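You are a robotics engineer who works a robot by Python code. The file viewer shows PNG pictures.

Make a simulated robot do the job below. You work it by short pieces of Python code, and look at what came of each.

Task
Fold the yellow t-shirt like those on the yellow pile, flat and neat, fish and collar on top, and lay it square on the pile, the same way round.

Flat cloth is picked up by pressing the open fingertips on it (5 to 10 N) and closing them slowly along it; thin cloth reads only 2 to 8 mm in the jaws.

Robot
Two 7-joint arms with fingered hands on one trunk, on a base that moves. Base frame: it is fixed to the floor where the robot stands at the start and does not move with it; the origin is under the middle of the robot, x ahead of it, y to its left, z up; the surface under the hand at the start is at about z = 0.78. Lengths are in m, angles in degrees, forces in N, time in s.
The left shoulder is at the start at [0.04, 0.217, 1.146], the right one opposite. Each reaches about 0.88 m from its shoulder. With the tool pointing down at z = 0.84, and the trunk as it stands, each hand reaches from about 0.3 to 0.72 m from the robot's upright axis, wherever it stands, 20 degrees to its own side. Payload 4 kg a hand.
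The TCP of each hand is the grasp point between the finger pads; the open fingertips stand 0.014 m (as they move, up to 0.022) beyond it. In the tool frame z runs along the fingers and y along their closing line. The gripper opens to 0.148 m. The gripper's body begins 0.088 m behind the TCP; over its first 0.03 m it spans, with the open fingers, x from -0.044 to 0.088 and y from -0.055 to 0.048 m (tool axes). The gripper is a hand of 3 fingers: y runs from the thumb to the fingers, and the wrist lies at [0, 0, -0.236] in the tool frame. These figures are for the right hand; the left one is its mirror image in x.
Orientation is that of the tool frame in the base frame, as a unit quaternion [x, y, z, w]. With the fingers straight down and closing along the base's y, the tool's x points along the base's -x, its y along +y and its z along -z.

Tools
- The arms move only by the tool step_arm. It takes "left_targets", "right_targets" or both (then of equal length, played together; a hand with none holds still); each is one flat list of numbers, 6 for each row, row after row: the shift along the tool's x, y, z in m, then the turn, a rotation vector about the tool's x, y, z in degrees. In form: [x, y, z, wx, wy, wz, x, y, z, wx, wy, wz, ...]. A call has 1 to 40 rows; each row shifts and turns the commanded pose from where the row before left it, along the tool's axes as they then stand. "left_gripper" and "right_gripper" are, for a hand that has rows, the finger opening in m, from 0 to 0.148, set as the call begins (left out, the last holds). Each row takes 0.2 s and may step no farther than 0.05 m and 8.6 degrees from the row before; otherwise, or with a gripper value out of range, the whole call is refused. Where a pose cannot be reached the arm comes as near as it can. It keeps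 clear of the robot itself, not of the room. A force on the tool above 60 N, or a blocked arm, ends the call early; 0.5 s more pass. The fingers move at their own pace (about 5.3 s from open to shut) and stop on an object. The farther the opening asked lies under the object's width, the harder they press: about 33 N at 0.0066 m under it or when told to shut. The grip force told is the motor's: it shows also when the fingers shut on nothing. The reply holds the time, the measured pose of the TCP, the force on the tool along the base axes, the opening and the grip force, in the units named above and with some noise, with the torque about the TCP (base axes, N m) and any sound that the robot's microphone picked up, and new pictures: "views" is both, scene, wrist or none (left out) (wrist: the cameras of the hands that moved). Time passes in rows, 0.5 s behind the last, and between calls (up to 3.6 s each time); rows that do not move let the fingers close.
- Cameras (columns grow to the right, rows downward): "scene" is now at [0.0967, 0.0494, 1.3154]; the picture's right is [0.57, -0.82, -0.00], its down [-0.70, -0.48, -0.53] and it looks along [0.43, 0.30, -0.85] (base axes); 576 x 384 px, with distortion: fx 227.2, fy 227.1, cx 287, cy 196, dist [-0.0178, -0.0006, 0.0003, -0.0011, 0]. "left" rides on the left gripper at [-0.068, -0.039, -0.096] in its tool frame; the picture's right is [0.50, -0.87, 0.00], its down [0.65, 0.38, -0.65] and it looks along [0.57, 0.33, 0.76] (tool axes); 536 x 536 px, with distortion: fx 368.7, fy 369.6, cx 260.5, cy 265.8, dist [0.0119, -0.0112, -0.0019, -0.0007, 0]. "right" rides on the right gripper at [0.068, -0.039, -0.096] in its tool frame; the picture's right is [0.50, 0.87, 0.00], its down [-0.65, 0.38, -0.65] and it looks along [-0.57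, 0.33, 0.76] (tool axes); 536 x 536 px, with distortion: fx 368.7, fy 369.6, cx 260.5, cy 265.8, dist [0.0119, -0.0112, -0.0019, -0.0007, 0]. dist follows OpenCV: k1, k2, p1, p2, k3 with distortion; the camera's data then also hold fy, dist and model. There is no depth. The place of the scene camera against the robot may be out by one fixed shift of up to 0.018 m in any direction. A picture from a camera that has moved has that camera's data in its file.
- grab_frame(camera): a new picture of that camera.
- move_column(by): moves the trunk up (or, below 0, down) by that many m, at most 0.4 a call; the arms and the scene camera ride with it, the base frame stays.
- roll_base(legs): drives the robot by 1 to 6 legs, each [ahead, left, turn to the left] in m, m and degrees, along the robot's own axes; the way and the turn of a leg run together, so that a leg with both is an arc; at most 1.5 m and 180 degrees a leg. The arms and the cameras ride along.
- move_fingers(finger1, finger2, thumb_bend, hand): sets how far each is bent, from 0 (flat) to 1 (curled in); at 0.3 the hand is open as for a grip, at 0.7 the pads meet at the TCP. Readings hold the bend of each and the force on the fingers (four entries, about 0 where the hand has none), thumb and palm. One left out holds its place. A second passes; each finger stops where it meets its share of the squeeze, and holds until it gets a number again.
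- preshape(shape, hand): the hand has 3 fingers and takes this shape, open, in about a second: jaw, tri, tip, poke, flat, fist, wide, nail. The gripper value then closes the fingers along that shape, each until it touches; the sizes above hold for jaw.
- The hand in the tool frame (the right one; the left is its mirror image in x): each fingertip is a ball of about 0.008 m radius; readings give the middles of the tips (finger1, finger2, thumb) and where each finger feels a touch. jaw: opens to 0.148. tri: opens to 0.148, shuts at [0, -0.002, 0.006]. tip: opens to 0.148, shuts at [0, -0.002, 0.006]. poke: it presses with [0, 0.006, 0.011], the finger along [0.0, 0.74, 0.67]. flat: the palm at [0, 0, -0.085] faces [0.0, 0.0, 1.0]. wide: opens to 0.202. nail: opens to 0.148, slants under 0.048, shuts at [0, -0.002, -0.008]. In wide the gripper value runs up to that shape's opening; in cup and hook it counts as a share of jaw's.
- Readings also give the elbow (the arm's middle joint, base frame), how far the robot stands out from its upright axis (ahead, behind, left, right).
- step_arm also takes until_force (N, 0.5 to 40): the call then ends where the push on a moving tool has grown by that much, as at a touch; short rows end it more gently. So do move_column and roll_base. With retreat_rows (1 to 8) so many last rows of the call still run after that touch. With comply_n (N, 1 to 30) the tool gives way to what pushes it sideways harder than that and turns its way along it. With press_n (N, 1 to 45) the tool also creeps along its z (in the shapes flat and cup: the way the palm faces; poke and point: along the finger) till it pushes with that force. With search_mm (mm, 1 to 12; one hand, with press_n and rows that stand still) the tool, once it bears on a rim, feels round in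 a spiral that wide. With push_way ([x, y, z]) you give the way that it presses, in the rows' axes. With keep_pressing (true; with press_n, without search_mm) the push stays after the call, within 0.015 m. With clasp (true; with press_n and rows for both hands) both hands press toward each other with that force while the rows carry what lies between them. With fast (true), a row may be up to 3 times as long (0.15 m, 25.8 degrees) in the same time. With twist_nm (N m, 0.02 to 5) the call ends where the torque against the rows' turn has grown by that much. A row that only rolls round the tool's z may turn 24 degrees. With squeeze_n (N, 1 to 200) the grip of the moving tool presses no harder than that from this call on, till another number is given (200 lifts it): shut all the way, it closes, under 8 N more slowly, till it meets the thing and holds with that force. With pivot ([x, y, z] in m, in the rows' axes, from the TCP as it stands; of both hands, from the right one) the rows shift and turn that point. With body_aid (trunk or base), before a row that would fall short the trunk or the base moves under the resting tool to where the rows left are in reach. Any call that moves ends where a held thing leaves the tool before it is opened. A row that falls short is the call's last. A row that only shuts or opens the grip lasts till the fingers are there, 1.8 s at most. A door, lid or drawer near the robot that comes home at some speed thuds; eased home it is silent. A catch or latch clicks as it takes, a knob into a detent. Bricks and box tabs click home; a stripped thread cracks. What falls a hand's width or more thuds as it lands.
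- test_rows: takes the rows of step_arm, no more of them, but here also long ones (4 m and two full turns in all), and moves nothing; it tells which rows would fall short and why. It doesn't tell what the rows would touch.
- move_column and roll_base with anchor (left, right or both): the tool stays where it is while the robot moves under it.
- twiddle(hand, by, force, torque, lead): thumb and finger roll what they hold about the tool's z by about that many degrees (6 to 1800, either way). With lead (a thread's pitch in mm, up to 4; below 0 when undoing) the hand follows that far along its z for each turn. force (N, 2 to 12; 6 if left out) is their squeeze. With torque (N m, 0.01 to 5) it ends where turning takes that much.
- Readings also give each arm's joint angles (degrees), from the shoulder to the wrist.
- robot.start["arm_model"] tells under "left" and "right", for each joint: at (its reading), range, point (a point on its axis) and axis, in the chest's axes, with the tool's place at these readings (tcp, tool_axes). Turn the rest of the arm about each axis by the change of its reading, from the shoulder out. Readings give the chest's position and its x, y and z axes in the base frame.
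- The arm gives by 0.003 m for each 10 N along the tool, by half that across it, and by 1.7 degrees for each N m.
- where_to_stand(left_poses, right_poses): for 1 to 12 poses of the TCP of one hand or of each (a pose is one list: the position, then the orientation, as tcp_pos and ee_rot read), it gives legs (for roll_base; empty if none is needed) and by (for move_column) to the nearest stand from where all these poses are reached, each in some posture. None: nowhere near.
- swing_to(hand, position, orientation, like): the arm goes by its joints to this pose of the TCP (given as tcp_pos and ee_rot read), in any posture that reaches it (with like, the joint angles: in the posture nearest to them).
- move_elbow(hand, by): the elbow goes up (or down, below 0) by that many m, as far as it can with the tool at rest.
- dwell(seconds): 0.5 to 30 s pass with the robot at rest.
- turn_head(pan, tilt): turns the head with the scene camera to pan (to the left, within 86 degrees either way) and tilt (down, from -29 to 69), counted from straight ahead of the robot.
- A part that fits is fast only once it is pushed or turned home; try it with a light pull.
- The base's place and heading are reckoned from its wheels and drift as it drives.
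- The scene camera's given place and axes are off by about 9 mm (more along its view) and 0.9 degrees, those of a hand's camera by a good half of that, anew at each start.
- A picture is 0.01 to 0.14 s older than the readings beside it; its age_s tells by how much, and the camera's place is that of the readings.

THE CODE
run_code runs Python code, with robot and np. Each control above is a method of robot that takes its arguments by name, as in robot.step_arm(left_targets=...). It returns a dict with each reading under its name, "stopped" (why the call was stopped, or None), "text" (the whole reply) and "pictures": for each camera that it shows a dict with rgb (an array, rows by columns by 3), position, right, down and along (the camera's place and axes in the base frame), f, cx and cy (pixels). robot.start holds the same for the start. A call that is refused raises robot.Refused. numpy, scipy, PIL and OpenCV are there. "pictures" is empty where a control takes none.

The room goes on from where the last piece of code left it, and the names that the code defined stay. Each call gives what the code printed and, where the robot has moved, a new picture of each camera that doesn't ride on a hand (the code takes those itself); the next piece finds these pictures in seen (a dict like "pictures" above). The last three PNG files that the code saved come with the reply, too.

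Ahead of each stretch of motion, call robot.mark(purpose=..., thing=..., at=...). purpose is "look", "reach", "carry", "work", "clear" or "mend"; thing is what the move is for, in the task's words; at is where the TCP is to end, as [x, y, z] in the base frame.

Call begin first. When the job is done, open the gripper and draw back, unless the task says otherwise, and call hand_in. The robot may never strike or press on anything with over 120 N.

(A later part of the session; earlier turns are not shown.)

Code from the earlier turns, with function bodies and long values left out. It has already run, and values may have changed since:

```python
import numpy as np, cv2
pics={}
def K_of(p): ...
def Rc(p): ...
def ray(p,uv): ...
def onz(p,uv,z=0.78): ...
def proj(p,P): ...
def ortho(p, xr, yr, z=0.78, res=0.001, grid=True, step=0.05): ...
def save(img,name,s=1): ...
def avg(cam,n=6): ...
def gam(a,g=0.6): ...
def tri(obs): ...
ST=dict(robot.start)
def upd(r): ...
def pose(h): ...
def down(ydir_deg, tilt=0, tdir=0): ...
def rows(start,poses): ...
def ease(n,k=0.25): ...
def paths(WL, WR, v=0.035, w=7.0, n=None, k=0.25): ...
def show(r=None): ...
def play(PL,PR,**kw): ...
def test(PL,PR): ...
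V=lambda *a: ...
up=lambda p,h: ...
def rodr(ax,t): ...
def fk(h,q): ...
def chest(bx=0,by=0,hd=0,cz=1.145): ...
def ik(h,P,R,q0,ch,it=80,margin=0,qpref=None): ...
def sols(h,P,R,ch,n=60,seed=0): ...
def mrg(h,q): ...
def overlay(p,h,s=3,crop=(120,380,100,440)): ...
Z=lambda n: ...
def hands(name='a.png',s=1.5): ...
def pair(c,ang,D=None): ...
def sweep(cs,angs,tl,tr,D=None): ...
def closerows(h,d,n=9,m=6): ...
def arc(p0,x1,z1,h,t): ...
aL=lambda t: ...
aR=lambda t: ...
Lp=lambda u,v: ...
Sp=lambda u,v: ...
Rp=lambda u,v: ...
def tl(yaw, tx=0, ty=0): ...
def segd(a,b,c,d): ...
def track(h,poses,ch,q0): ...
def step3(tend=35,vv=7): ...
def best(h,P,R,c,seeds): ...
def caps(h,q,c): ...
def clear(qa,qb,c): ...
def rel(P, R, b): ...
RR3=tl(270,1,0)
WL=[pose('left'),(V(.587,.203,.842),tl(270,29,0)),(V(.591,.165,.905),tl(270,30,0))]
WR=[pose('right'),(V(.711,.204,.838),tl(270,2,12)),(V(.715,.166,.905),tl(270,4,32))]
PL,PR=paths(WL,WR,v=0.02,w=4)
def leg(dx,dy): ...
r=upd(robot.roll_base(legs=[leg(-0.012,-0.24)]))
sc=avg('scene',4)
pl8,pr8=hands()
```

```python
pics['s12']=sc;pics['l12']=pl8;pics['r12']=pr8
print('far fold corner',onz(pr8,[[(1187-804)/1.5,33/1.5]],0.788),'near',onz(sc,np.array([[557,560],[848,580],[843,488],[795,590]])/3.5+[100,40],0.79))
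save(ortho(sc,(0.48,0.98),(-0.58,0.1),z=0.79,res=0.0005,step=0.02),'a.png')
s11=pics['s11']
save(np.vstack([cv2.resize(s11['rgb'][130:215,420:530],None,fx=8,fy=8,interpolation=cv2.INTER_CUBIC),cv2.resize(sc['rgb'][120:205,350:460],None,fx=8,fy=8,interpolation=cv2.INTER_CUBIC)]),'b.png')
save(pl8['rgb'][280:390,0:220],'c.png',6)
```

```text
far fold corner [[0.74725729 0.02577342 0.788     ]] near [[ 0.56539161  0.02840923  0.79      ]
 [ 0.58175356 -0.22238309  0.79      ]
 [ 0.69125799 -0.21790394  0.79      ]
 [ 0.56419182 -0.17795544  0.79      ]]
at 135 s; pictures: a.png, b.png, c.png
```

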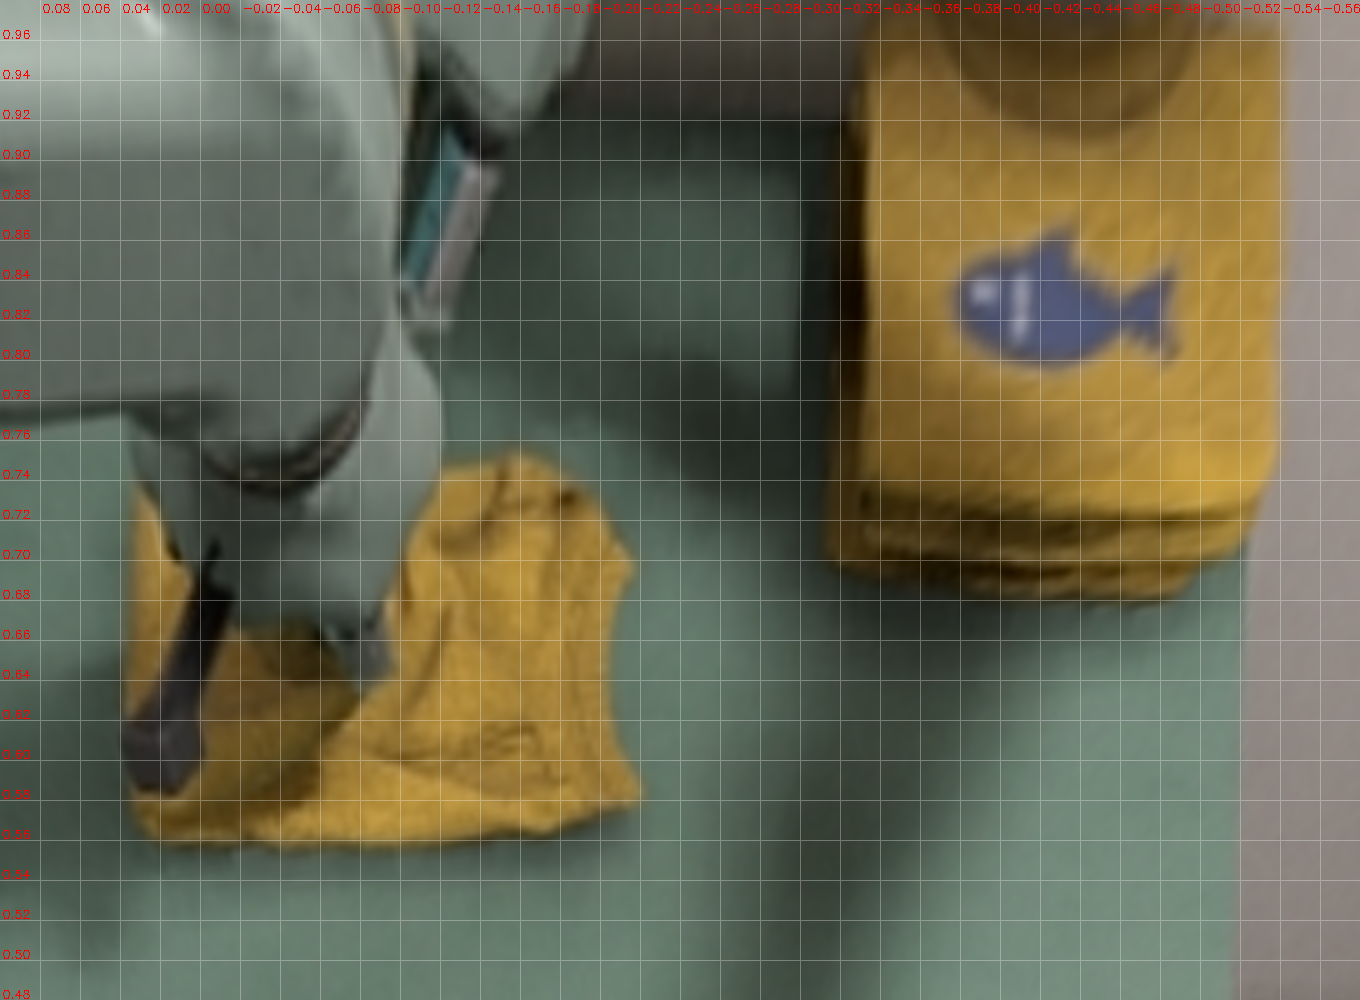

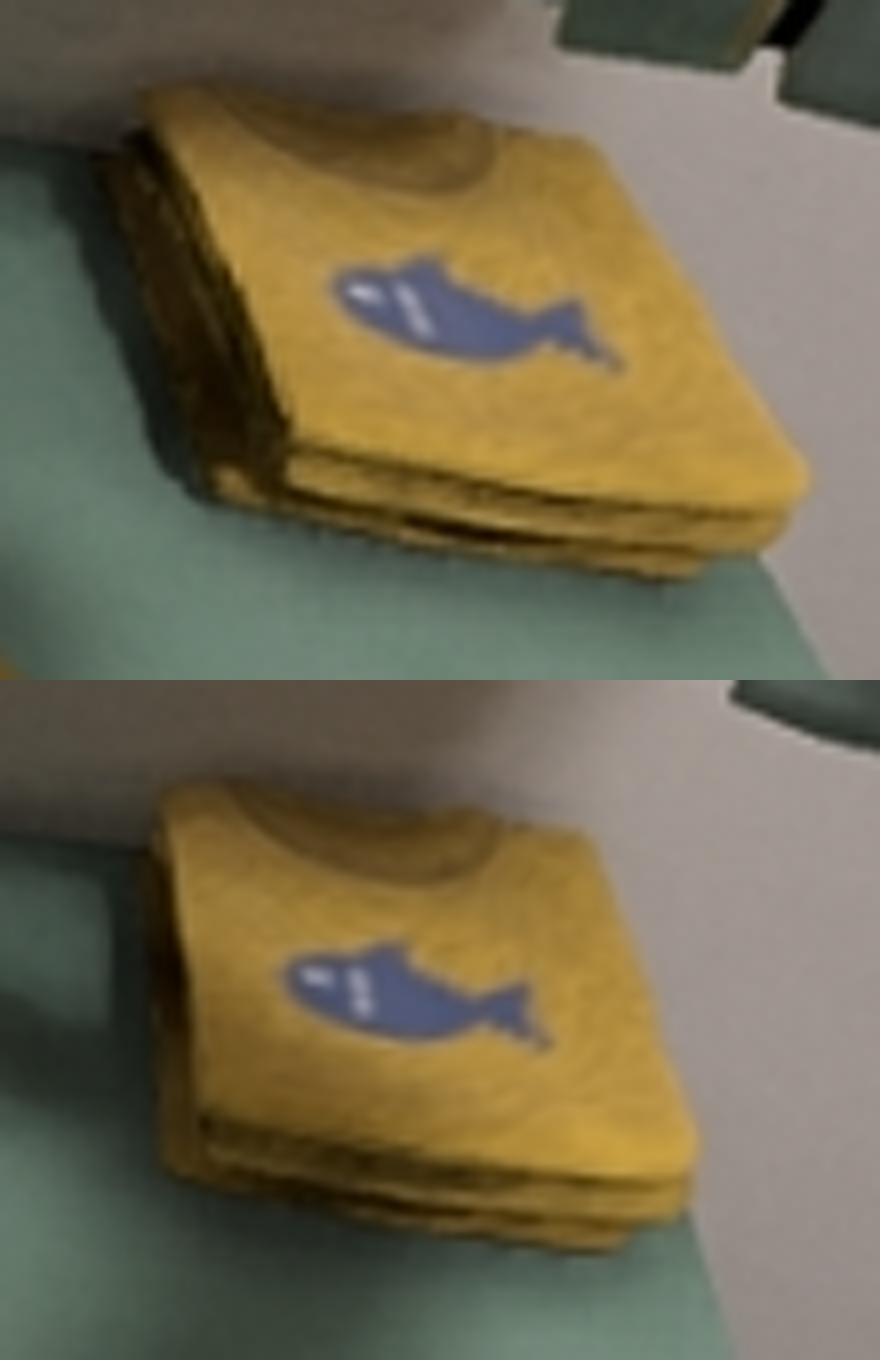

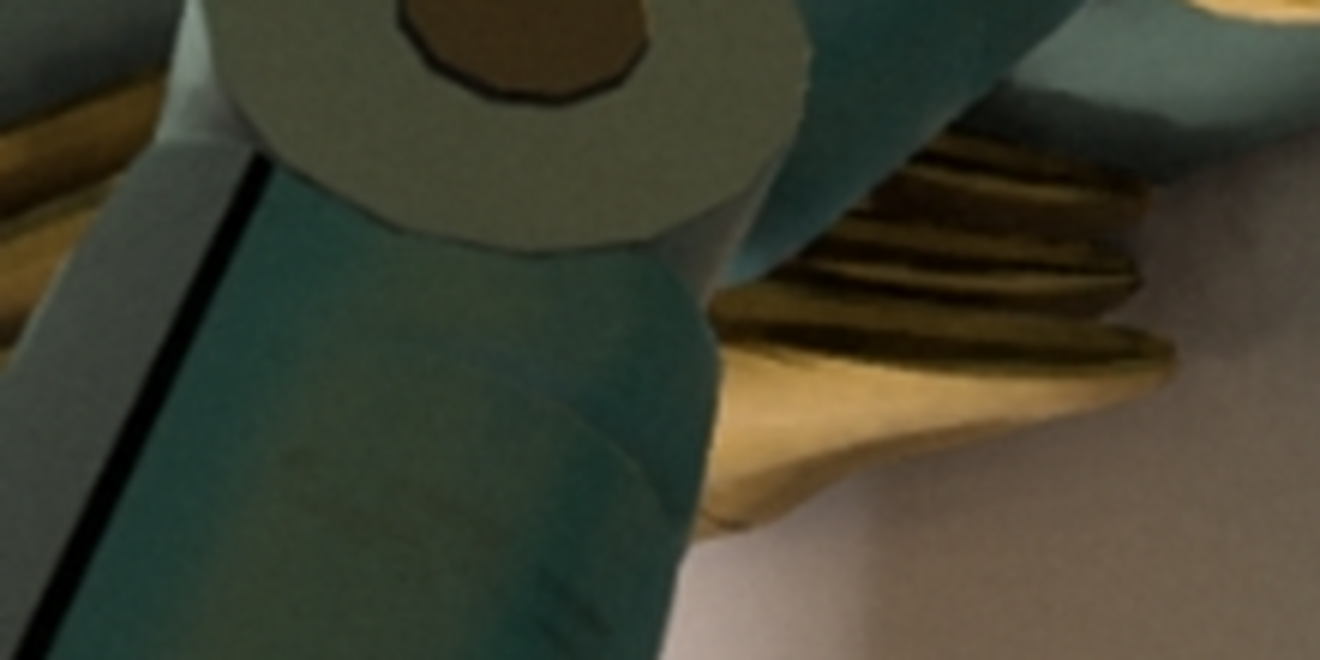

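```python
s12=pics['s12']
for nm,a,b in(('eye',(365,293),(315,976)),('nearL',(293,440),(203,1110)),('nearR',(805,485),(695,1150)),('farL',(143,95),(163,795)),('farR',(597,140),(595,835)),('dip',(420,195),(395,885)),('tail',(620,368),(548,1048)),('fin',(435,252),(400,943)),('botL',(212,495),(165,1170))):
    X,e=tri([(s11,np.array(a)/8+[420-.44,130-.44]),(s12,(np.array(b)-[0,680])/8+[350-.44,120-.44])]);print(nm,X.round(3),e)
WL=[pose('left'),(V(.584,-.122,.868),tl(270,31,0)),(V(.586,-.152,.832),tl(270,32,0))]
WR=[pose('right'),(V(.708,-.122,.868),tl(270,4,34)),(V(.711,-.152,.832),tl(270,4,35))]
PL,PR=paths(WL,WR,v=0.018,w=4);test(PL,PR)
r=play(PL,PR);show(r)
sc=avg('scene',4);save(sc['rgb'][100:240,220:400],'b.png',7)
pl8,pr8=hands()
save(ortho(sc,(0.50,0.80),(-0.28,0.1),z=0.795,res=0.0004,step=0.02),'c.png')
```

```text
eye [ 0.779 -0.369  0.834] [array([ 0. , -0.1]), array([-0. ,  0.1])]
nearL [ 0.693 -0.316  0.831] [array([ 0.1, -0.3]), array([-0. ,  0.3])]
nearR [ 0.697 -0.502  0.833] [array([ 0.1, -0.4]), array([-0.1,  0.4])]
farL [ 0.909 -0.319  0.828] [array([-0. ,  0.1]), array([ 0. , -0.1])]
farR [ 0.903 -0.511  0.832] [array([ 0., -0.]), array([-0.,  0.])]
dip [ 0.842 -0.41   0.838] [array([ 0., -0.]), array([-0.,  0.])]
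tail [ 0.753 -0.46   0.83 ] [array([-0.,  0.]), array([ 0., -0.])]
fin [ 0.814 -0.411  0.83 ] [array([-0.1,  0.2]), array([ 0. , -0.2])]
botL [ 0.708 -0.317  0.781] [array([ 0. , -0.2]), array([-0. ,  0.2])]
every row is in reach
stopped: None t 138.0
left [0.5861, -0.1526, 0.832] z-axis [ 0.53  0.   -0.85] F [0.3, -0.7, 1.2] open 0.0029 grip 33.1 q [86.6, -21.6, -109.0, 74.1, 78.9, -74.2, 11.1] elb [0.325, 0.079, 1.119]
right [0.7109, -0.152, 0.8323] z-axis [ 0.06  0.57 -0.82] F [1.0, 0.4, 0.3] open 0.0037 grip 33.1 q [75.9, 58.3, -90.2, 78.9, -85.1, 57.5, -67.4] elb [0.496, -0.474, 1.096]
base [0.027, -0.1477, 29.0] chest [0.0358, -0.1467, 1.1478]
   left joints allow a turn about the tool's z of : [180.0, -170.0]
   right joints allow a turn about the tool's z of : [240.0, -100.0]
at 138 s; pictures: scene, b.png, a.png, c.png
```

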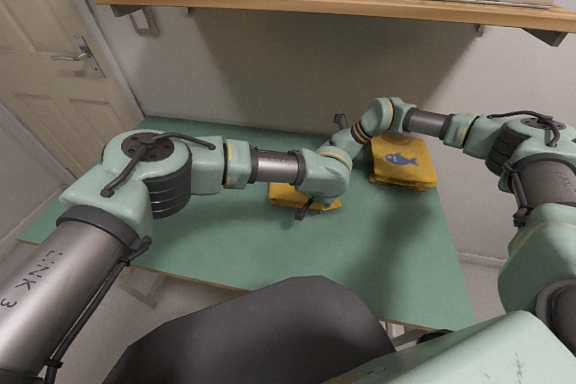

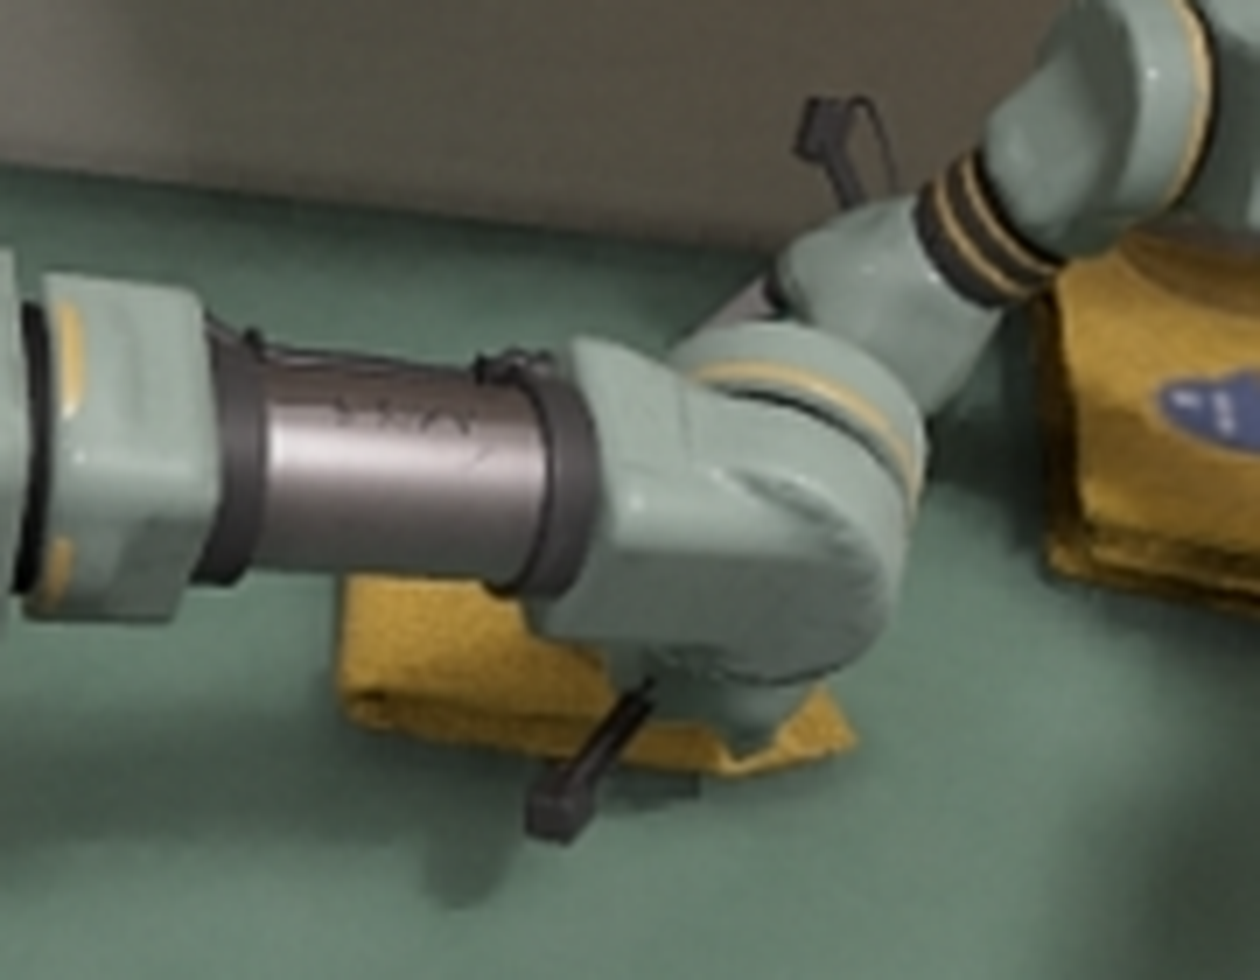

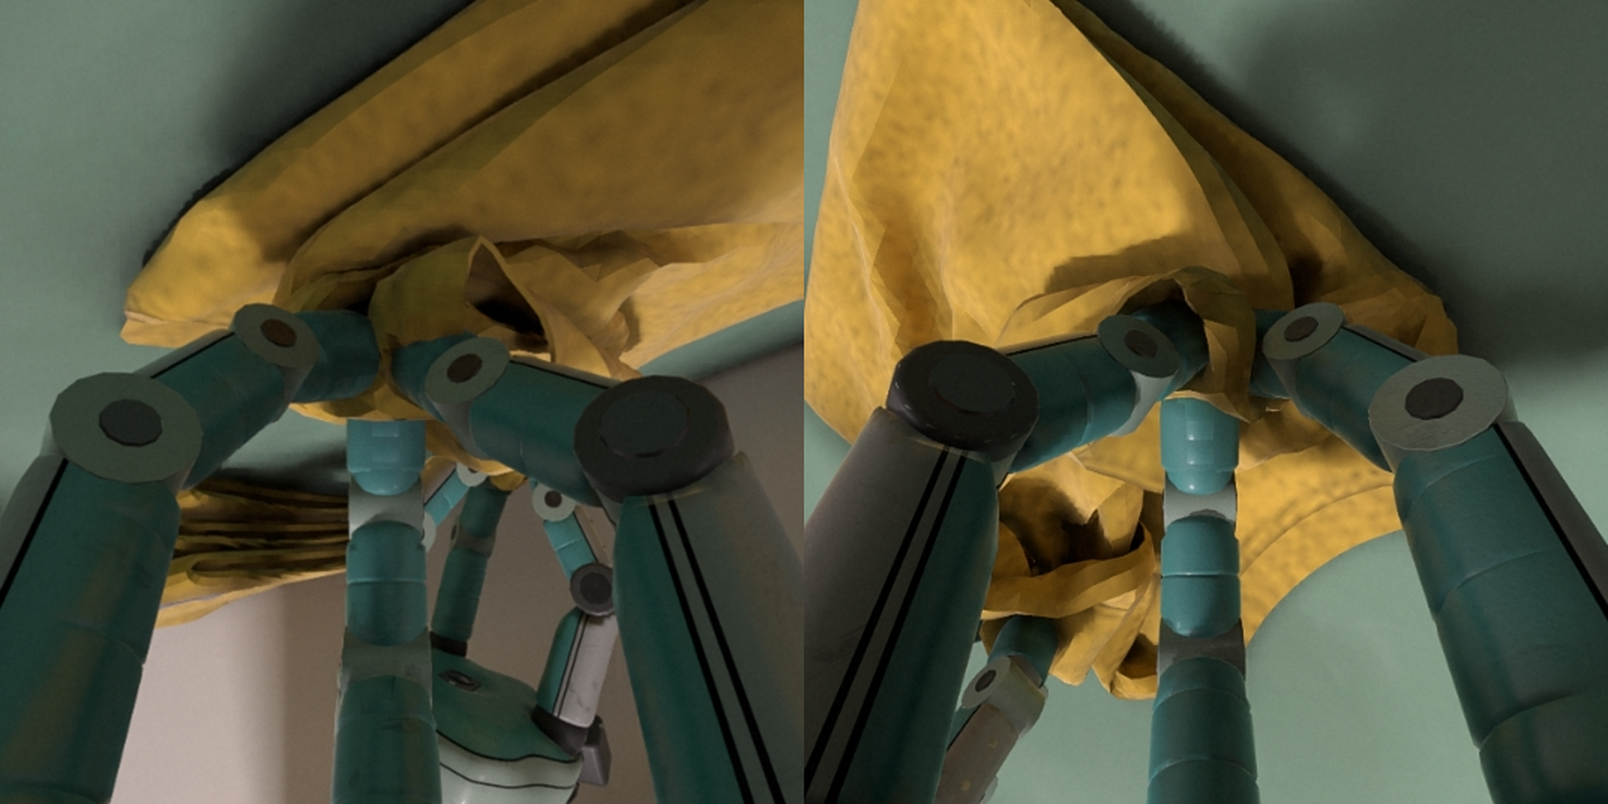

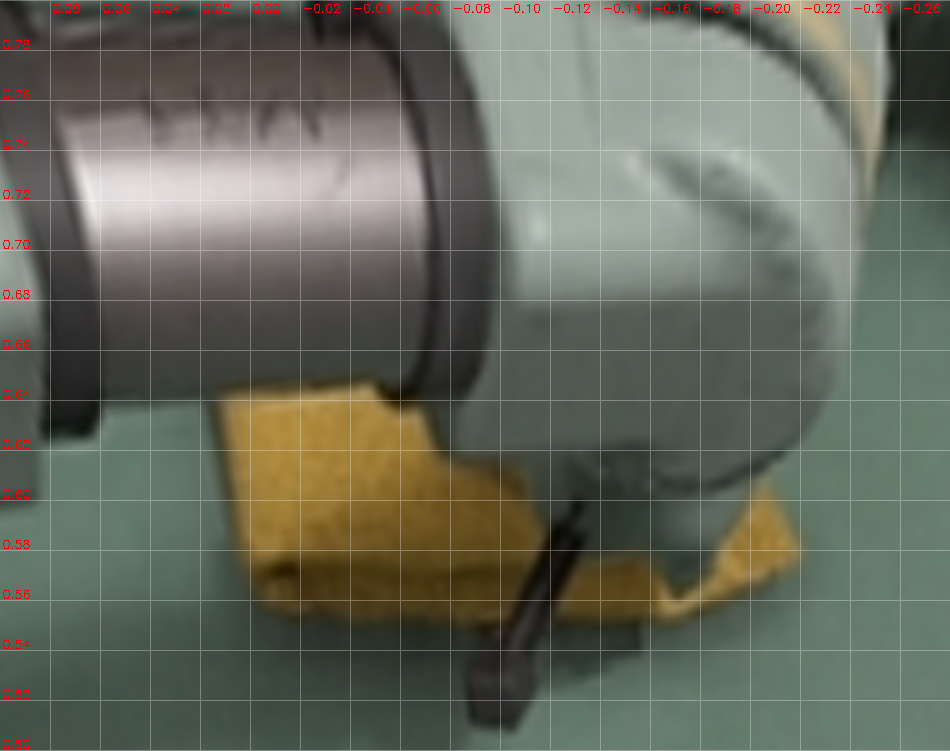

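```python
robot.mark(purpose='clear',thing='yellow t-shirt: let go of the hem',at=[0.711,-0.152,0.832])
r=upd(robot.step_arm(left_targets=Z(8),right_targets=Z(8),left_gripper=0.04,right_gripper=0.04));show(r)
pl8,pr8=hands()
save(np.hstack([ortho(pl8,(0.50,0.80),(-0.26,0.04),z=0.805,res=0.0004,step=0.02),ortho(pr8,(0.50,0.80),(-0.26,0.04),z=0.805,res=0.0004,step=0.02)]),'c.png')
```

```text
stopped: None t 140.5
left [0.5861, -0.153, 0.832] z-axis [ 0.53  0.   -0.85] F [0.2, -0.7, 1.0] open 0.0252 grip 0.5 q [86.6, -21.6, -109.0, 74.1, 78.8, -74.1, 11.1] elb [0.325, 0.079, 1.119]
right [0.7108, -0.1524, 0.8321] z-axis [ 0.06  0.57 -0.82] F [0.8, 0.0, 0.4] open 0.0257 grip 0.4 q [75.9, 58.3, -90.2, 78.9, -85.1, 57.5, -67.5] elb [0.496, -0.474, 1.096]
base [0.027, -0.1477, 29.0] chest [0.0358, -0.1469, 1.1478]
   left_mean force : [0.26, -0.7, 1.3]
   right_mean force : [0.82, 0.31, 0.35]
   left joints allow a turn about the tool's z of : [180.0, -170.0]
   right joints allow a turn about the tool's z of : [240.0, -100.0]
at 141 s; pictures: scene, a.png, c.png
```

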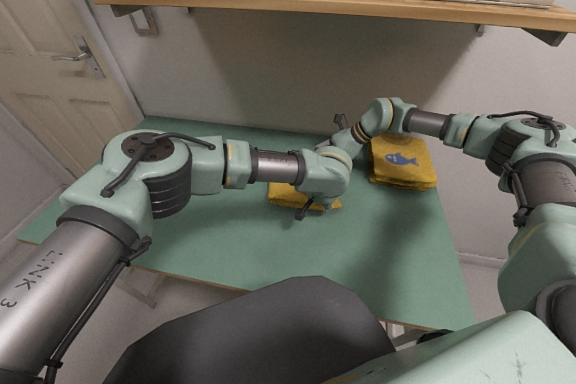

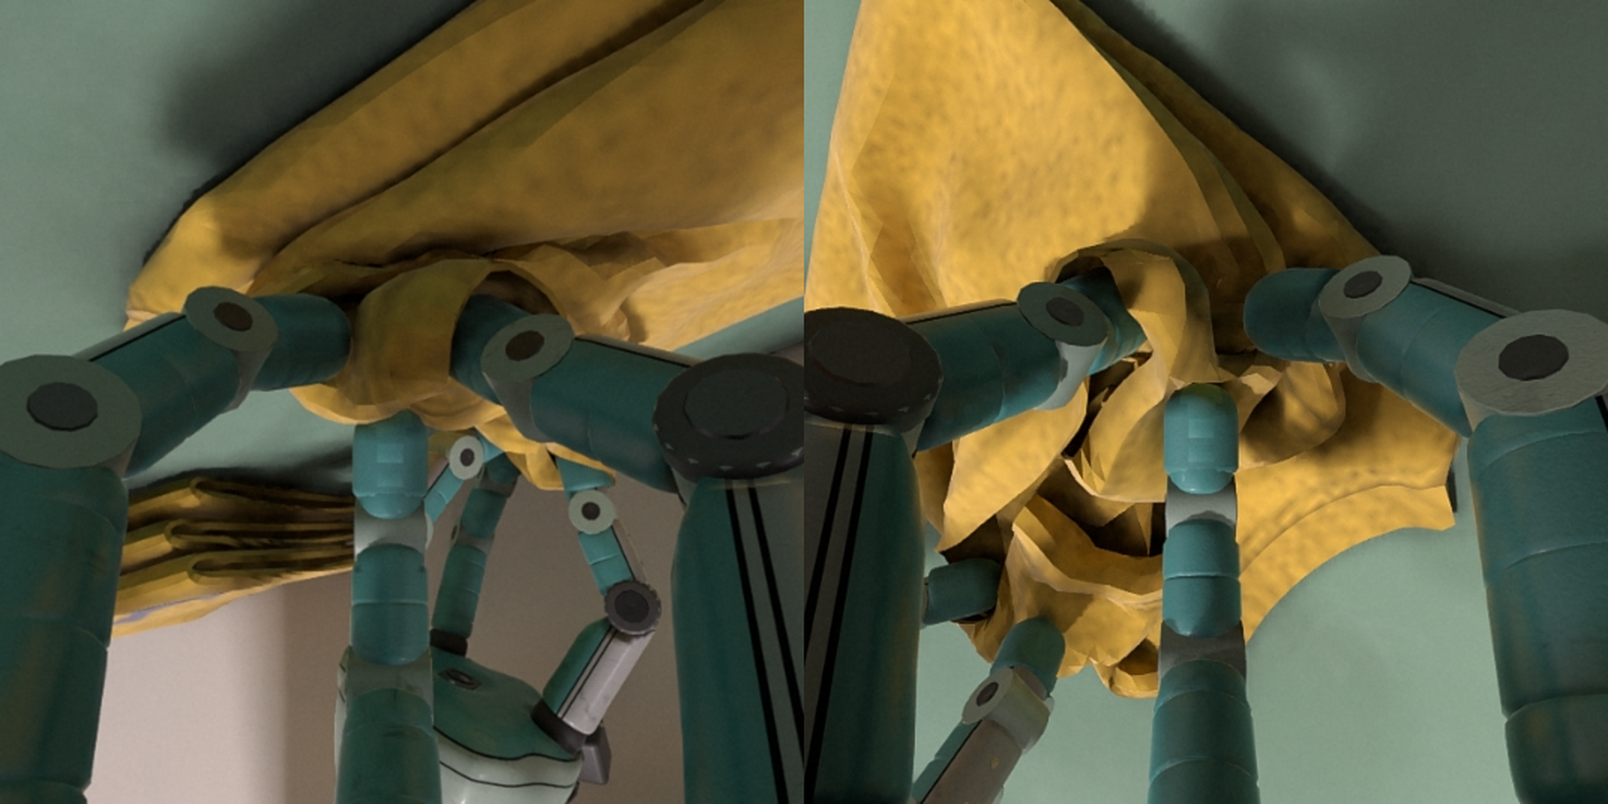

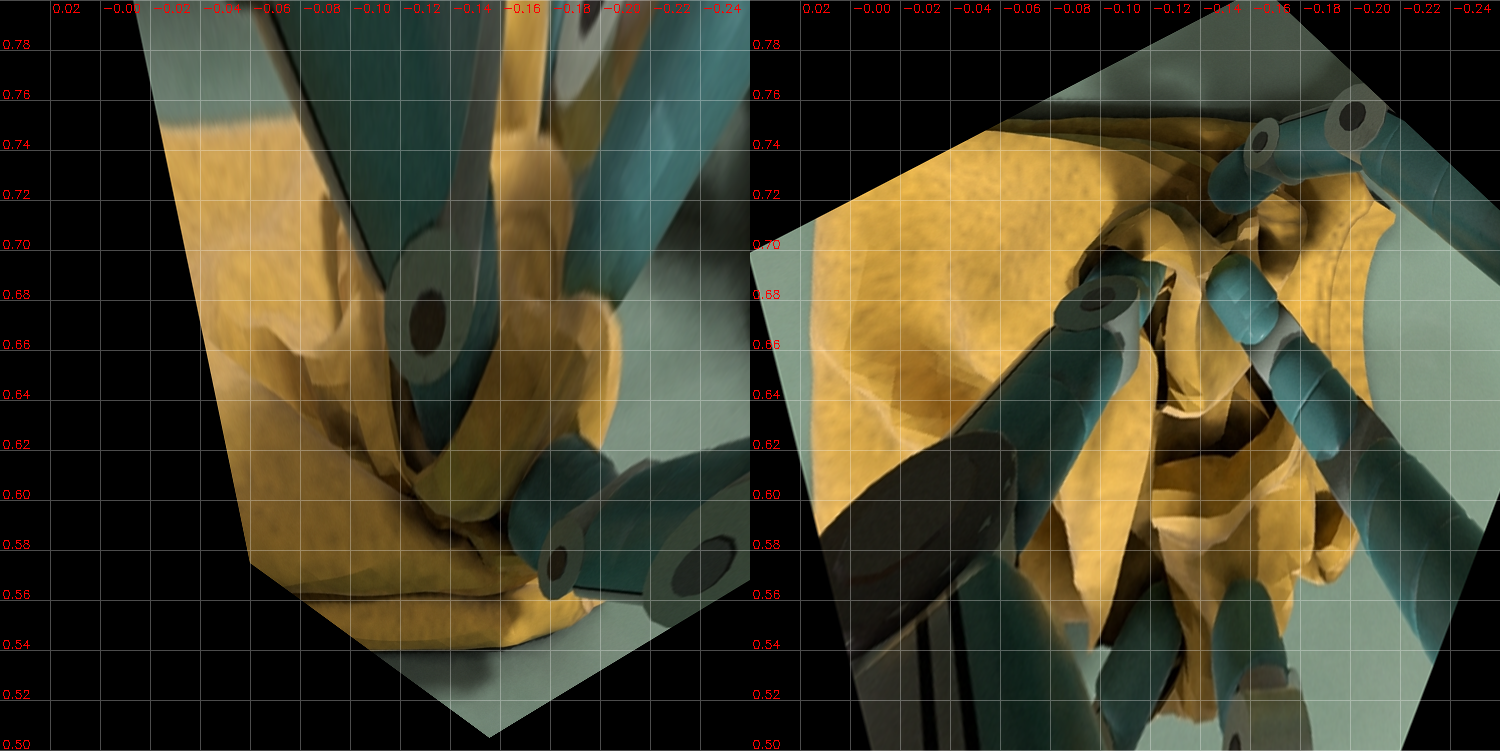

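```python
robot.mark(purpose='work',thing='yellow t-shirt: brush the hem flat',at=[0.712,-0.228,0.83])
WL=[pose('left'),(V(.585,-.19,.831),tl(270,31,-11)),(V(.583,-.228,.831),tl(270,30,-23))]
WR=[pose('right'),(V(.713,-.19,.827),tl(270,4,18)),(V(.716,-.228,.827),tl(270,4,2))]
PL,PR=paths(WL,WR,v=0.012,w=4);test(PL,PR)
r=play(PL,PR);show(r)
sc=avg('scene',4);save(sc['rgb'][100:240,220:400],'b.png',7)
pl8,pr8=hands()
```

```text
every row is in reach
stopped: None t 143.5
left [0.5832, -0.2275, 0.8314] z-axis [ 0.47 -0.35 -0.81] F [1.0, -0.6, 0.9] open 0.0394 grip 0.1 q [79.0, -20.0, -101.1, 70.8, 76.8, -57.1, -1.8] elb [0.32, 0.086, 1.079]
right [0.7165, -0.2279, 0.8273] z-axis [ 0.08  0.03 -1.  ] F [-0.3, 0.3, -0.3] open 0.0417 grip 0.0 q [91.7, 52.1, -109.0, 79.1, -111.7, 81.5, -57.5] elb [0.516, -0.436, 1.146]
base [0.027, -0.1477, 29.0] chest [0.0359, -0.1466, 1.1478]
   left joints allow a turn about the tool's z of : [170.0, -180.0]
   right joints allow a turn about the tool's z of : [240.0, -110.0]
at 143 s; pictures: scene, b.png, a.png
```

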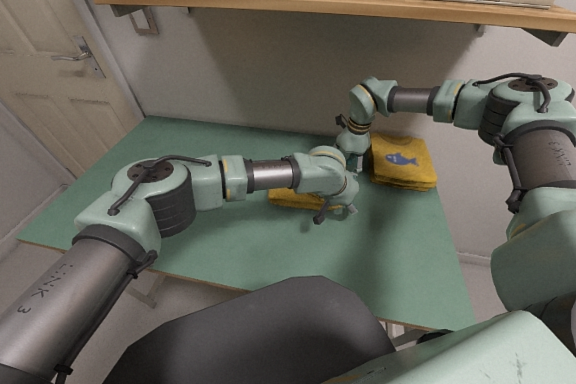

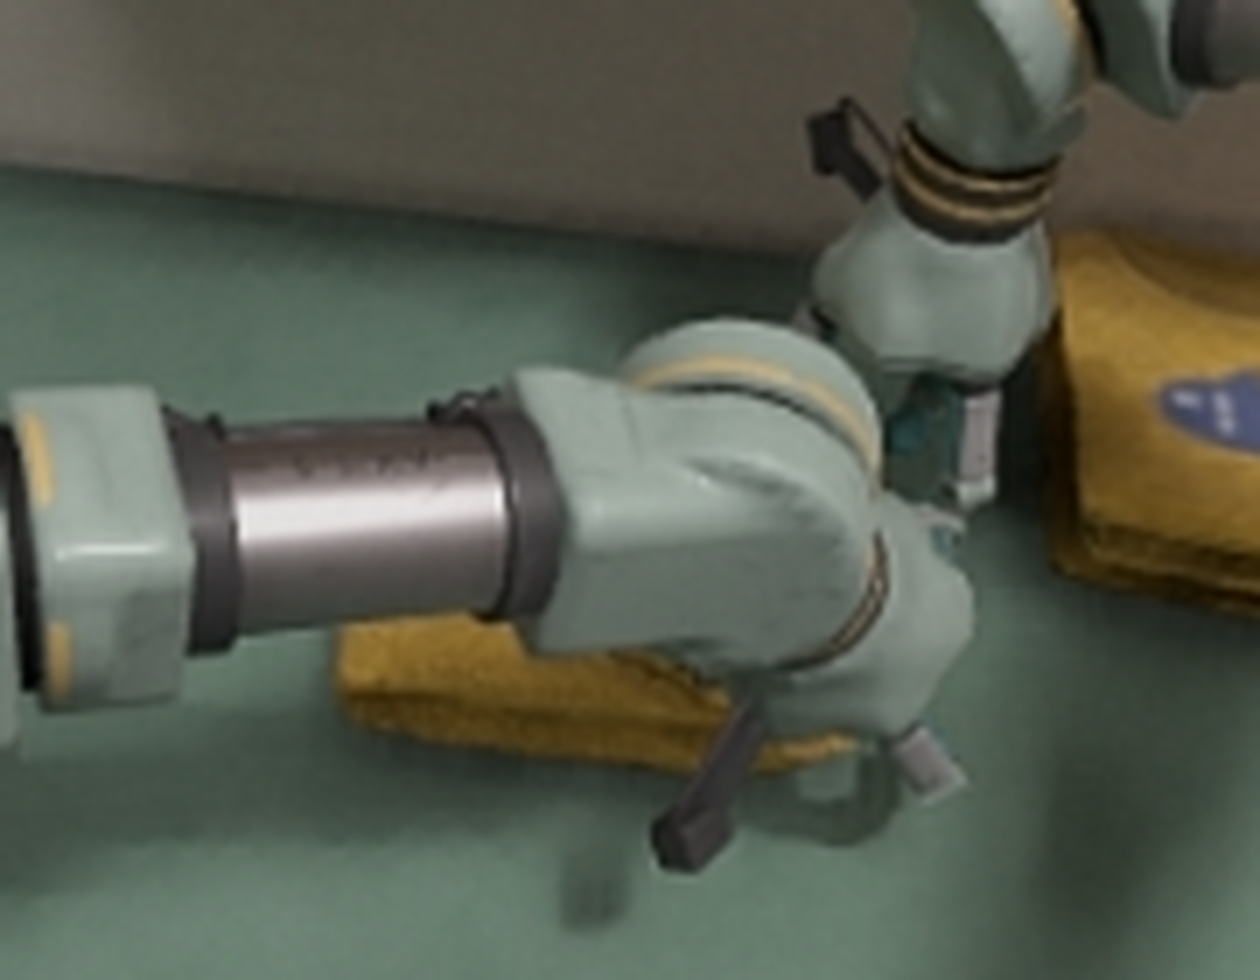

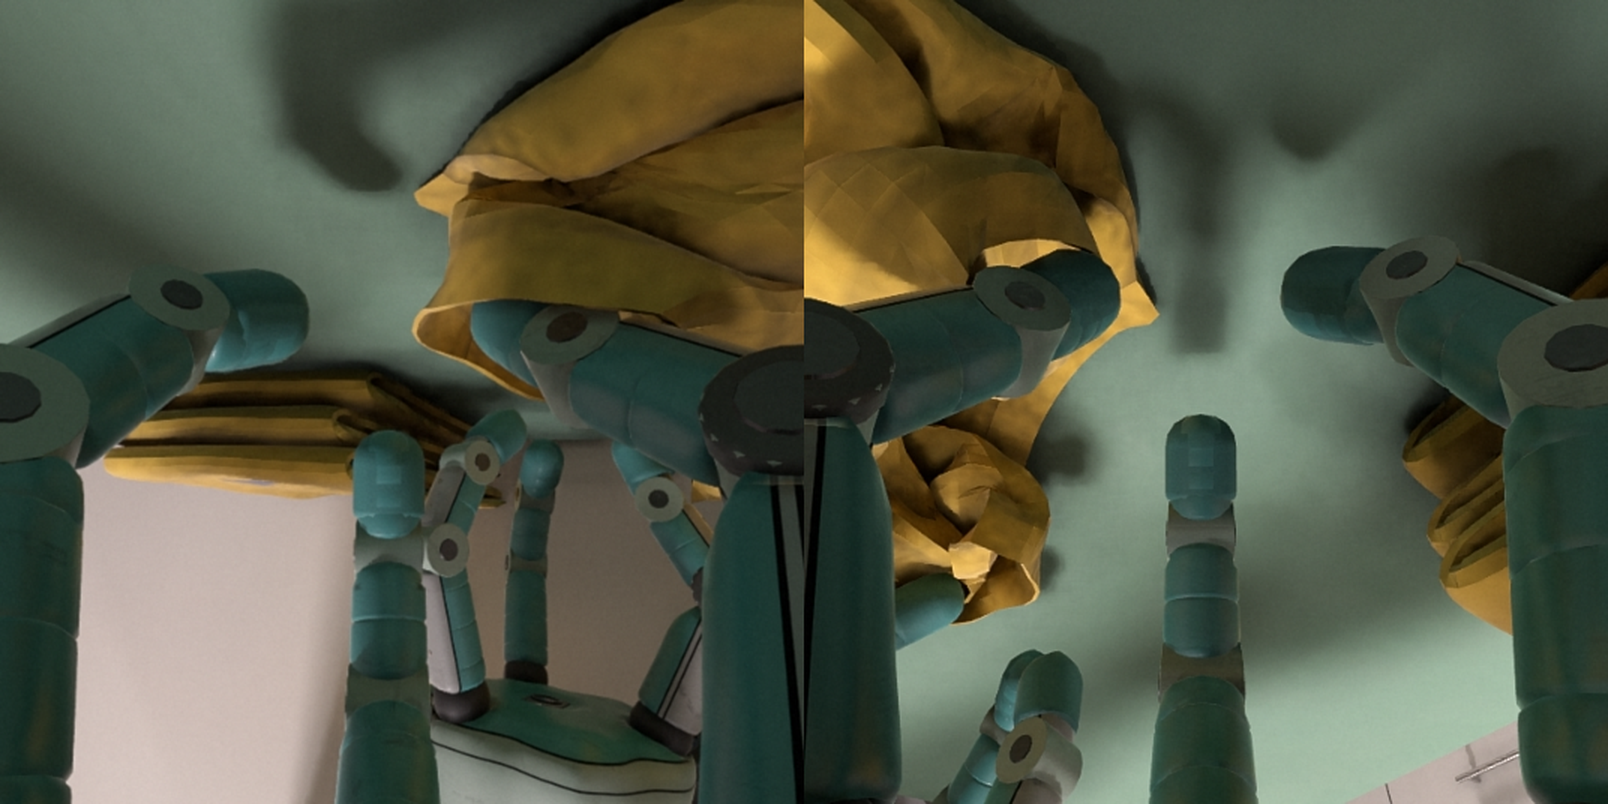

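```python
save(gam(pl8['rgb'][0:340,240:536],0.75),'a.png',3.5)
save(gam(pr8['rgb'][0:450,0:280],0.75),'b.png',3)
print(onz(sc,np.array([[340,630],[338,685],[350,718],[860,740]])/7+[220,100],0.795))
```

```text
[[ 0.60533864  0.00697837  0.795     ]
 [ 0.57401287  0.00135395  0.795     ]
 [ 0.55691906 -0.00744699  0.795     ]
 [ 0.5780561  -0.22320103  0.795     ]]
at 143 s; pictures: a.png, b.png
```

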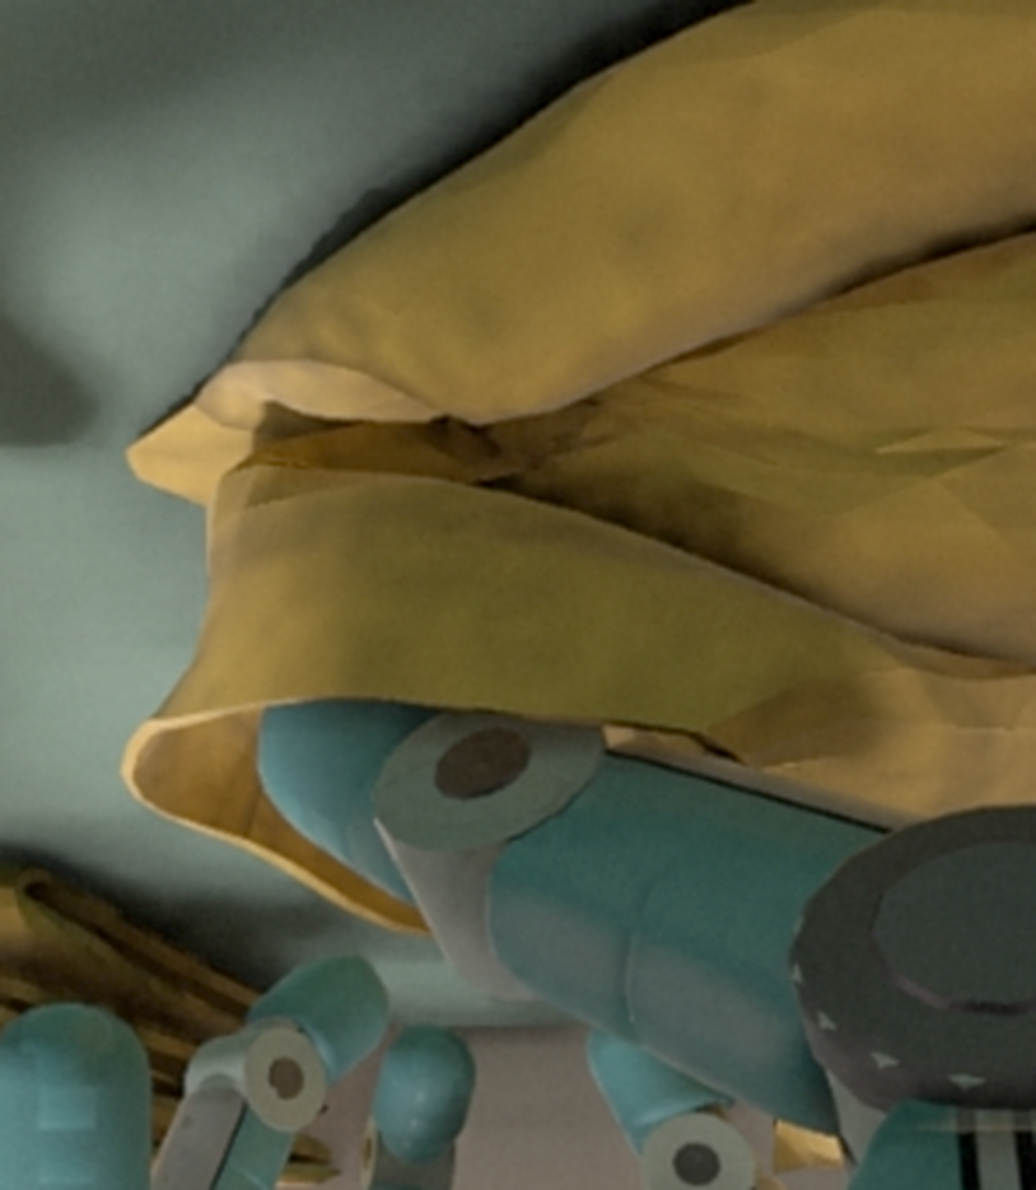

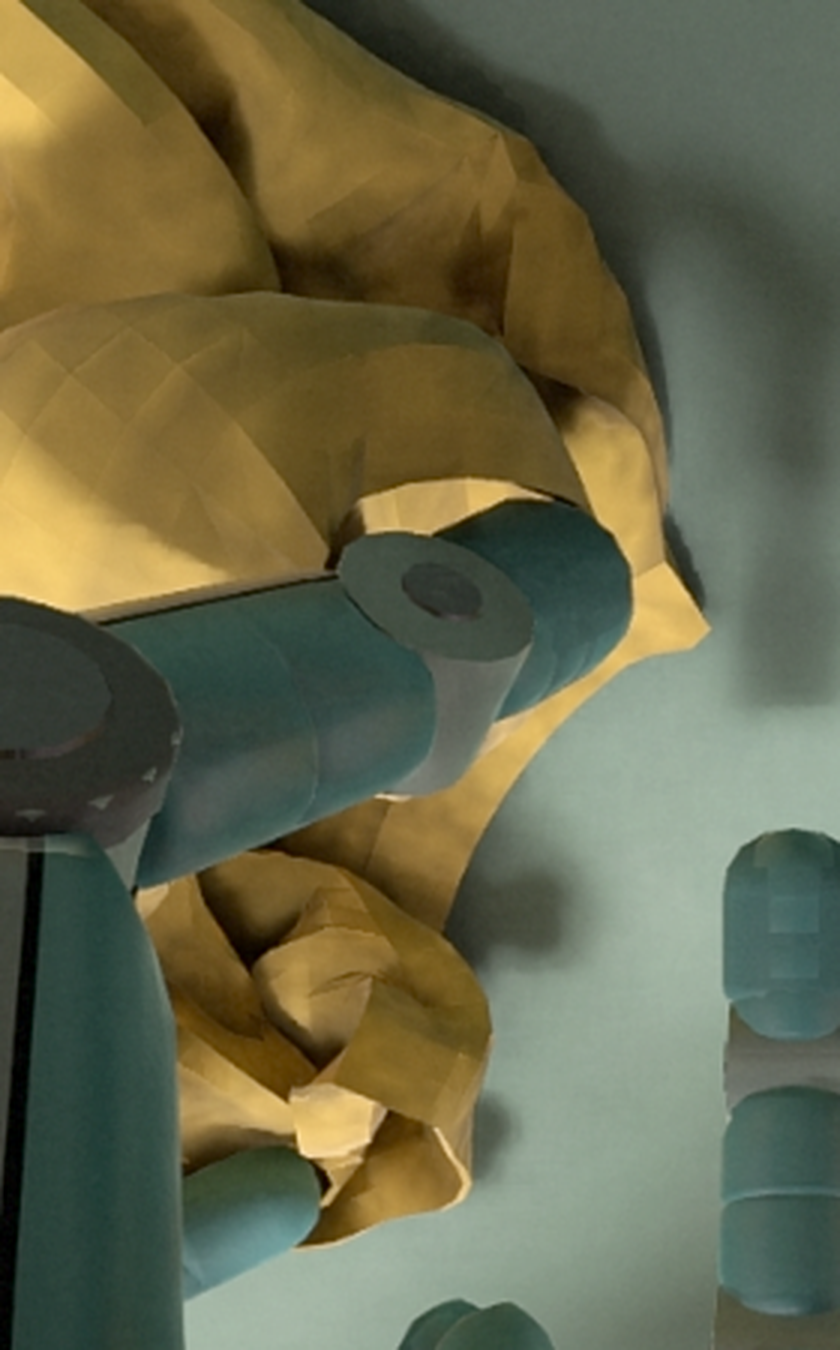

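```python
robot.mark(purpose='clear',thing='yellow t-shirt: draw the thumbs out of the hem',at=[0.716,-0.215,0.885])
WL=[pose('left'),(V(.578,-.220,.858),tl(270,30,-22)),(V(.575,-.19,.895),tl(270,28,-20)),(V(.575,0.03,.895),tl(270,14,-20))]
WR=[pose('right'),(V(.716,-.224,.855),tl(270,4,2)),(V(.716,-.215,.882),tl(270,5,3)),(V(.716,-.17,.885),tl(270,6,4))]
PL,PR=paths(WL,WR,v=0.025,w=5);test(PL,PR)
r=play(PL,PR);show(r)
sc=avg('scene',6);save(sc['rgb'][130:240,230:390],'b.png',8)
pl8,pr8=hands()
save(ortho(sc,(0.50,0.80),(-0.28,0.1),z=0.80,res=0.0004,step=0.02),'c.png')
```

```text
every row is in reach
stopped: None t 147.5
left [0.5742, 0.0304, 0.8943] z-axis [ 0.23 -0.34 -0.91] F [1.0, -0.3, 0.8] open 0.0394 grip 0.0 q [86.3, 6.9, -90.8, 72.4, 116.5, -76.5, -33.7] elb [0.274, 0.2509, 1.126]
right [0.7157, -0.1701, 0.8851] z-axis [ 0.1   0.07 -0.99] F [-0.4, -0.1, -0.3] open 0.0417 grip 0.1 q [96.7, 47.8, -107.0, 80.3, -111.8, 85.9, -54.2] elb [0.523, -0.409, 1.173]
base [0.027, -0.1477, 29.0] chest [0.0358, -0.1451, 1.1499]
   left joints allow a turn about the tool's z of : [140.0, -240.0]
   right joints allow a turn about the tool's z of : [250.0, -120.0]
at 147 s; pictures: scene, b.png, a.png, c.png
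```

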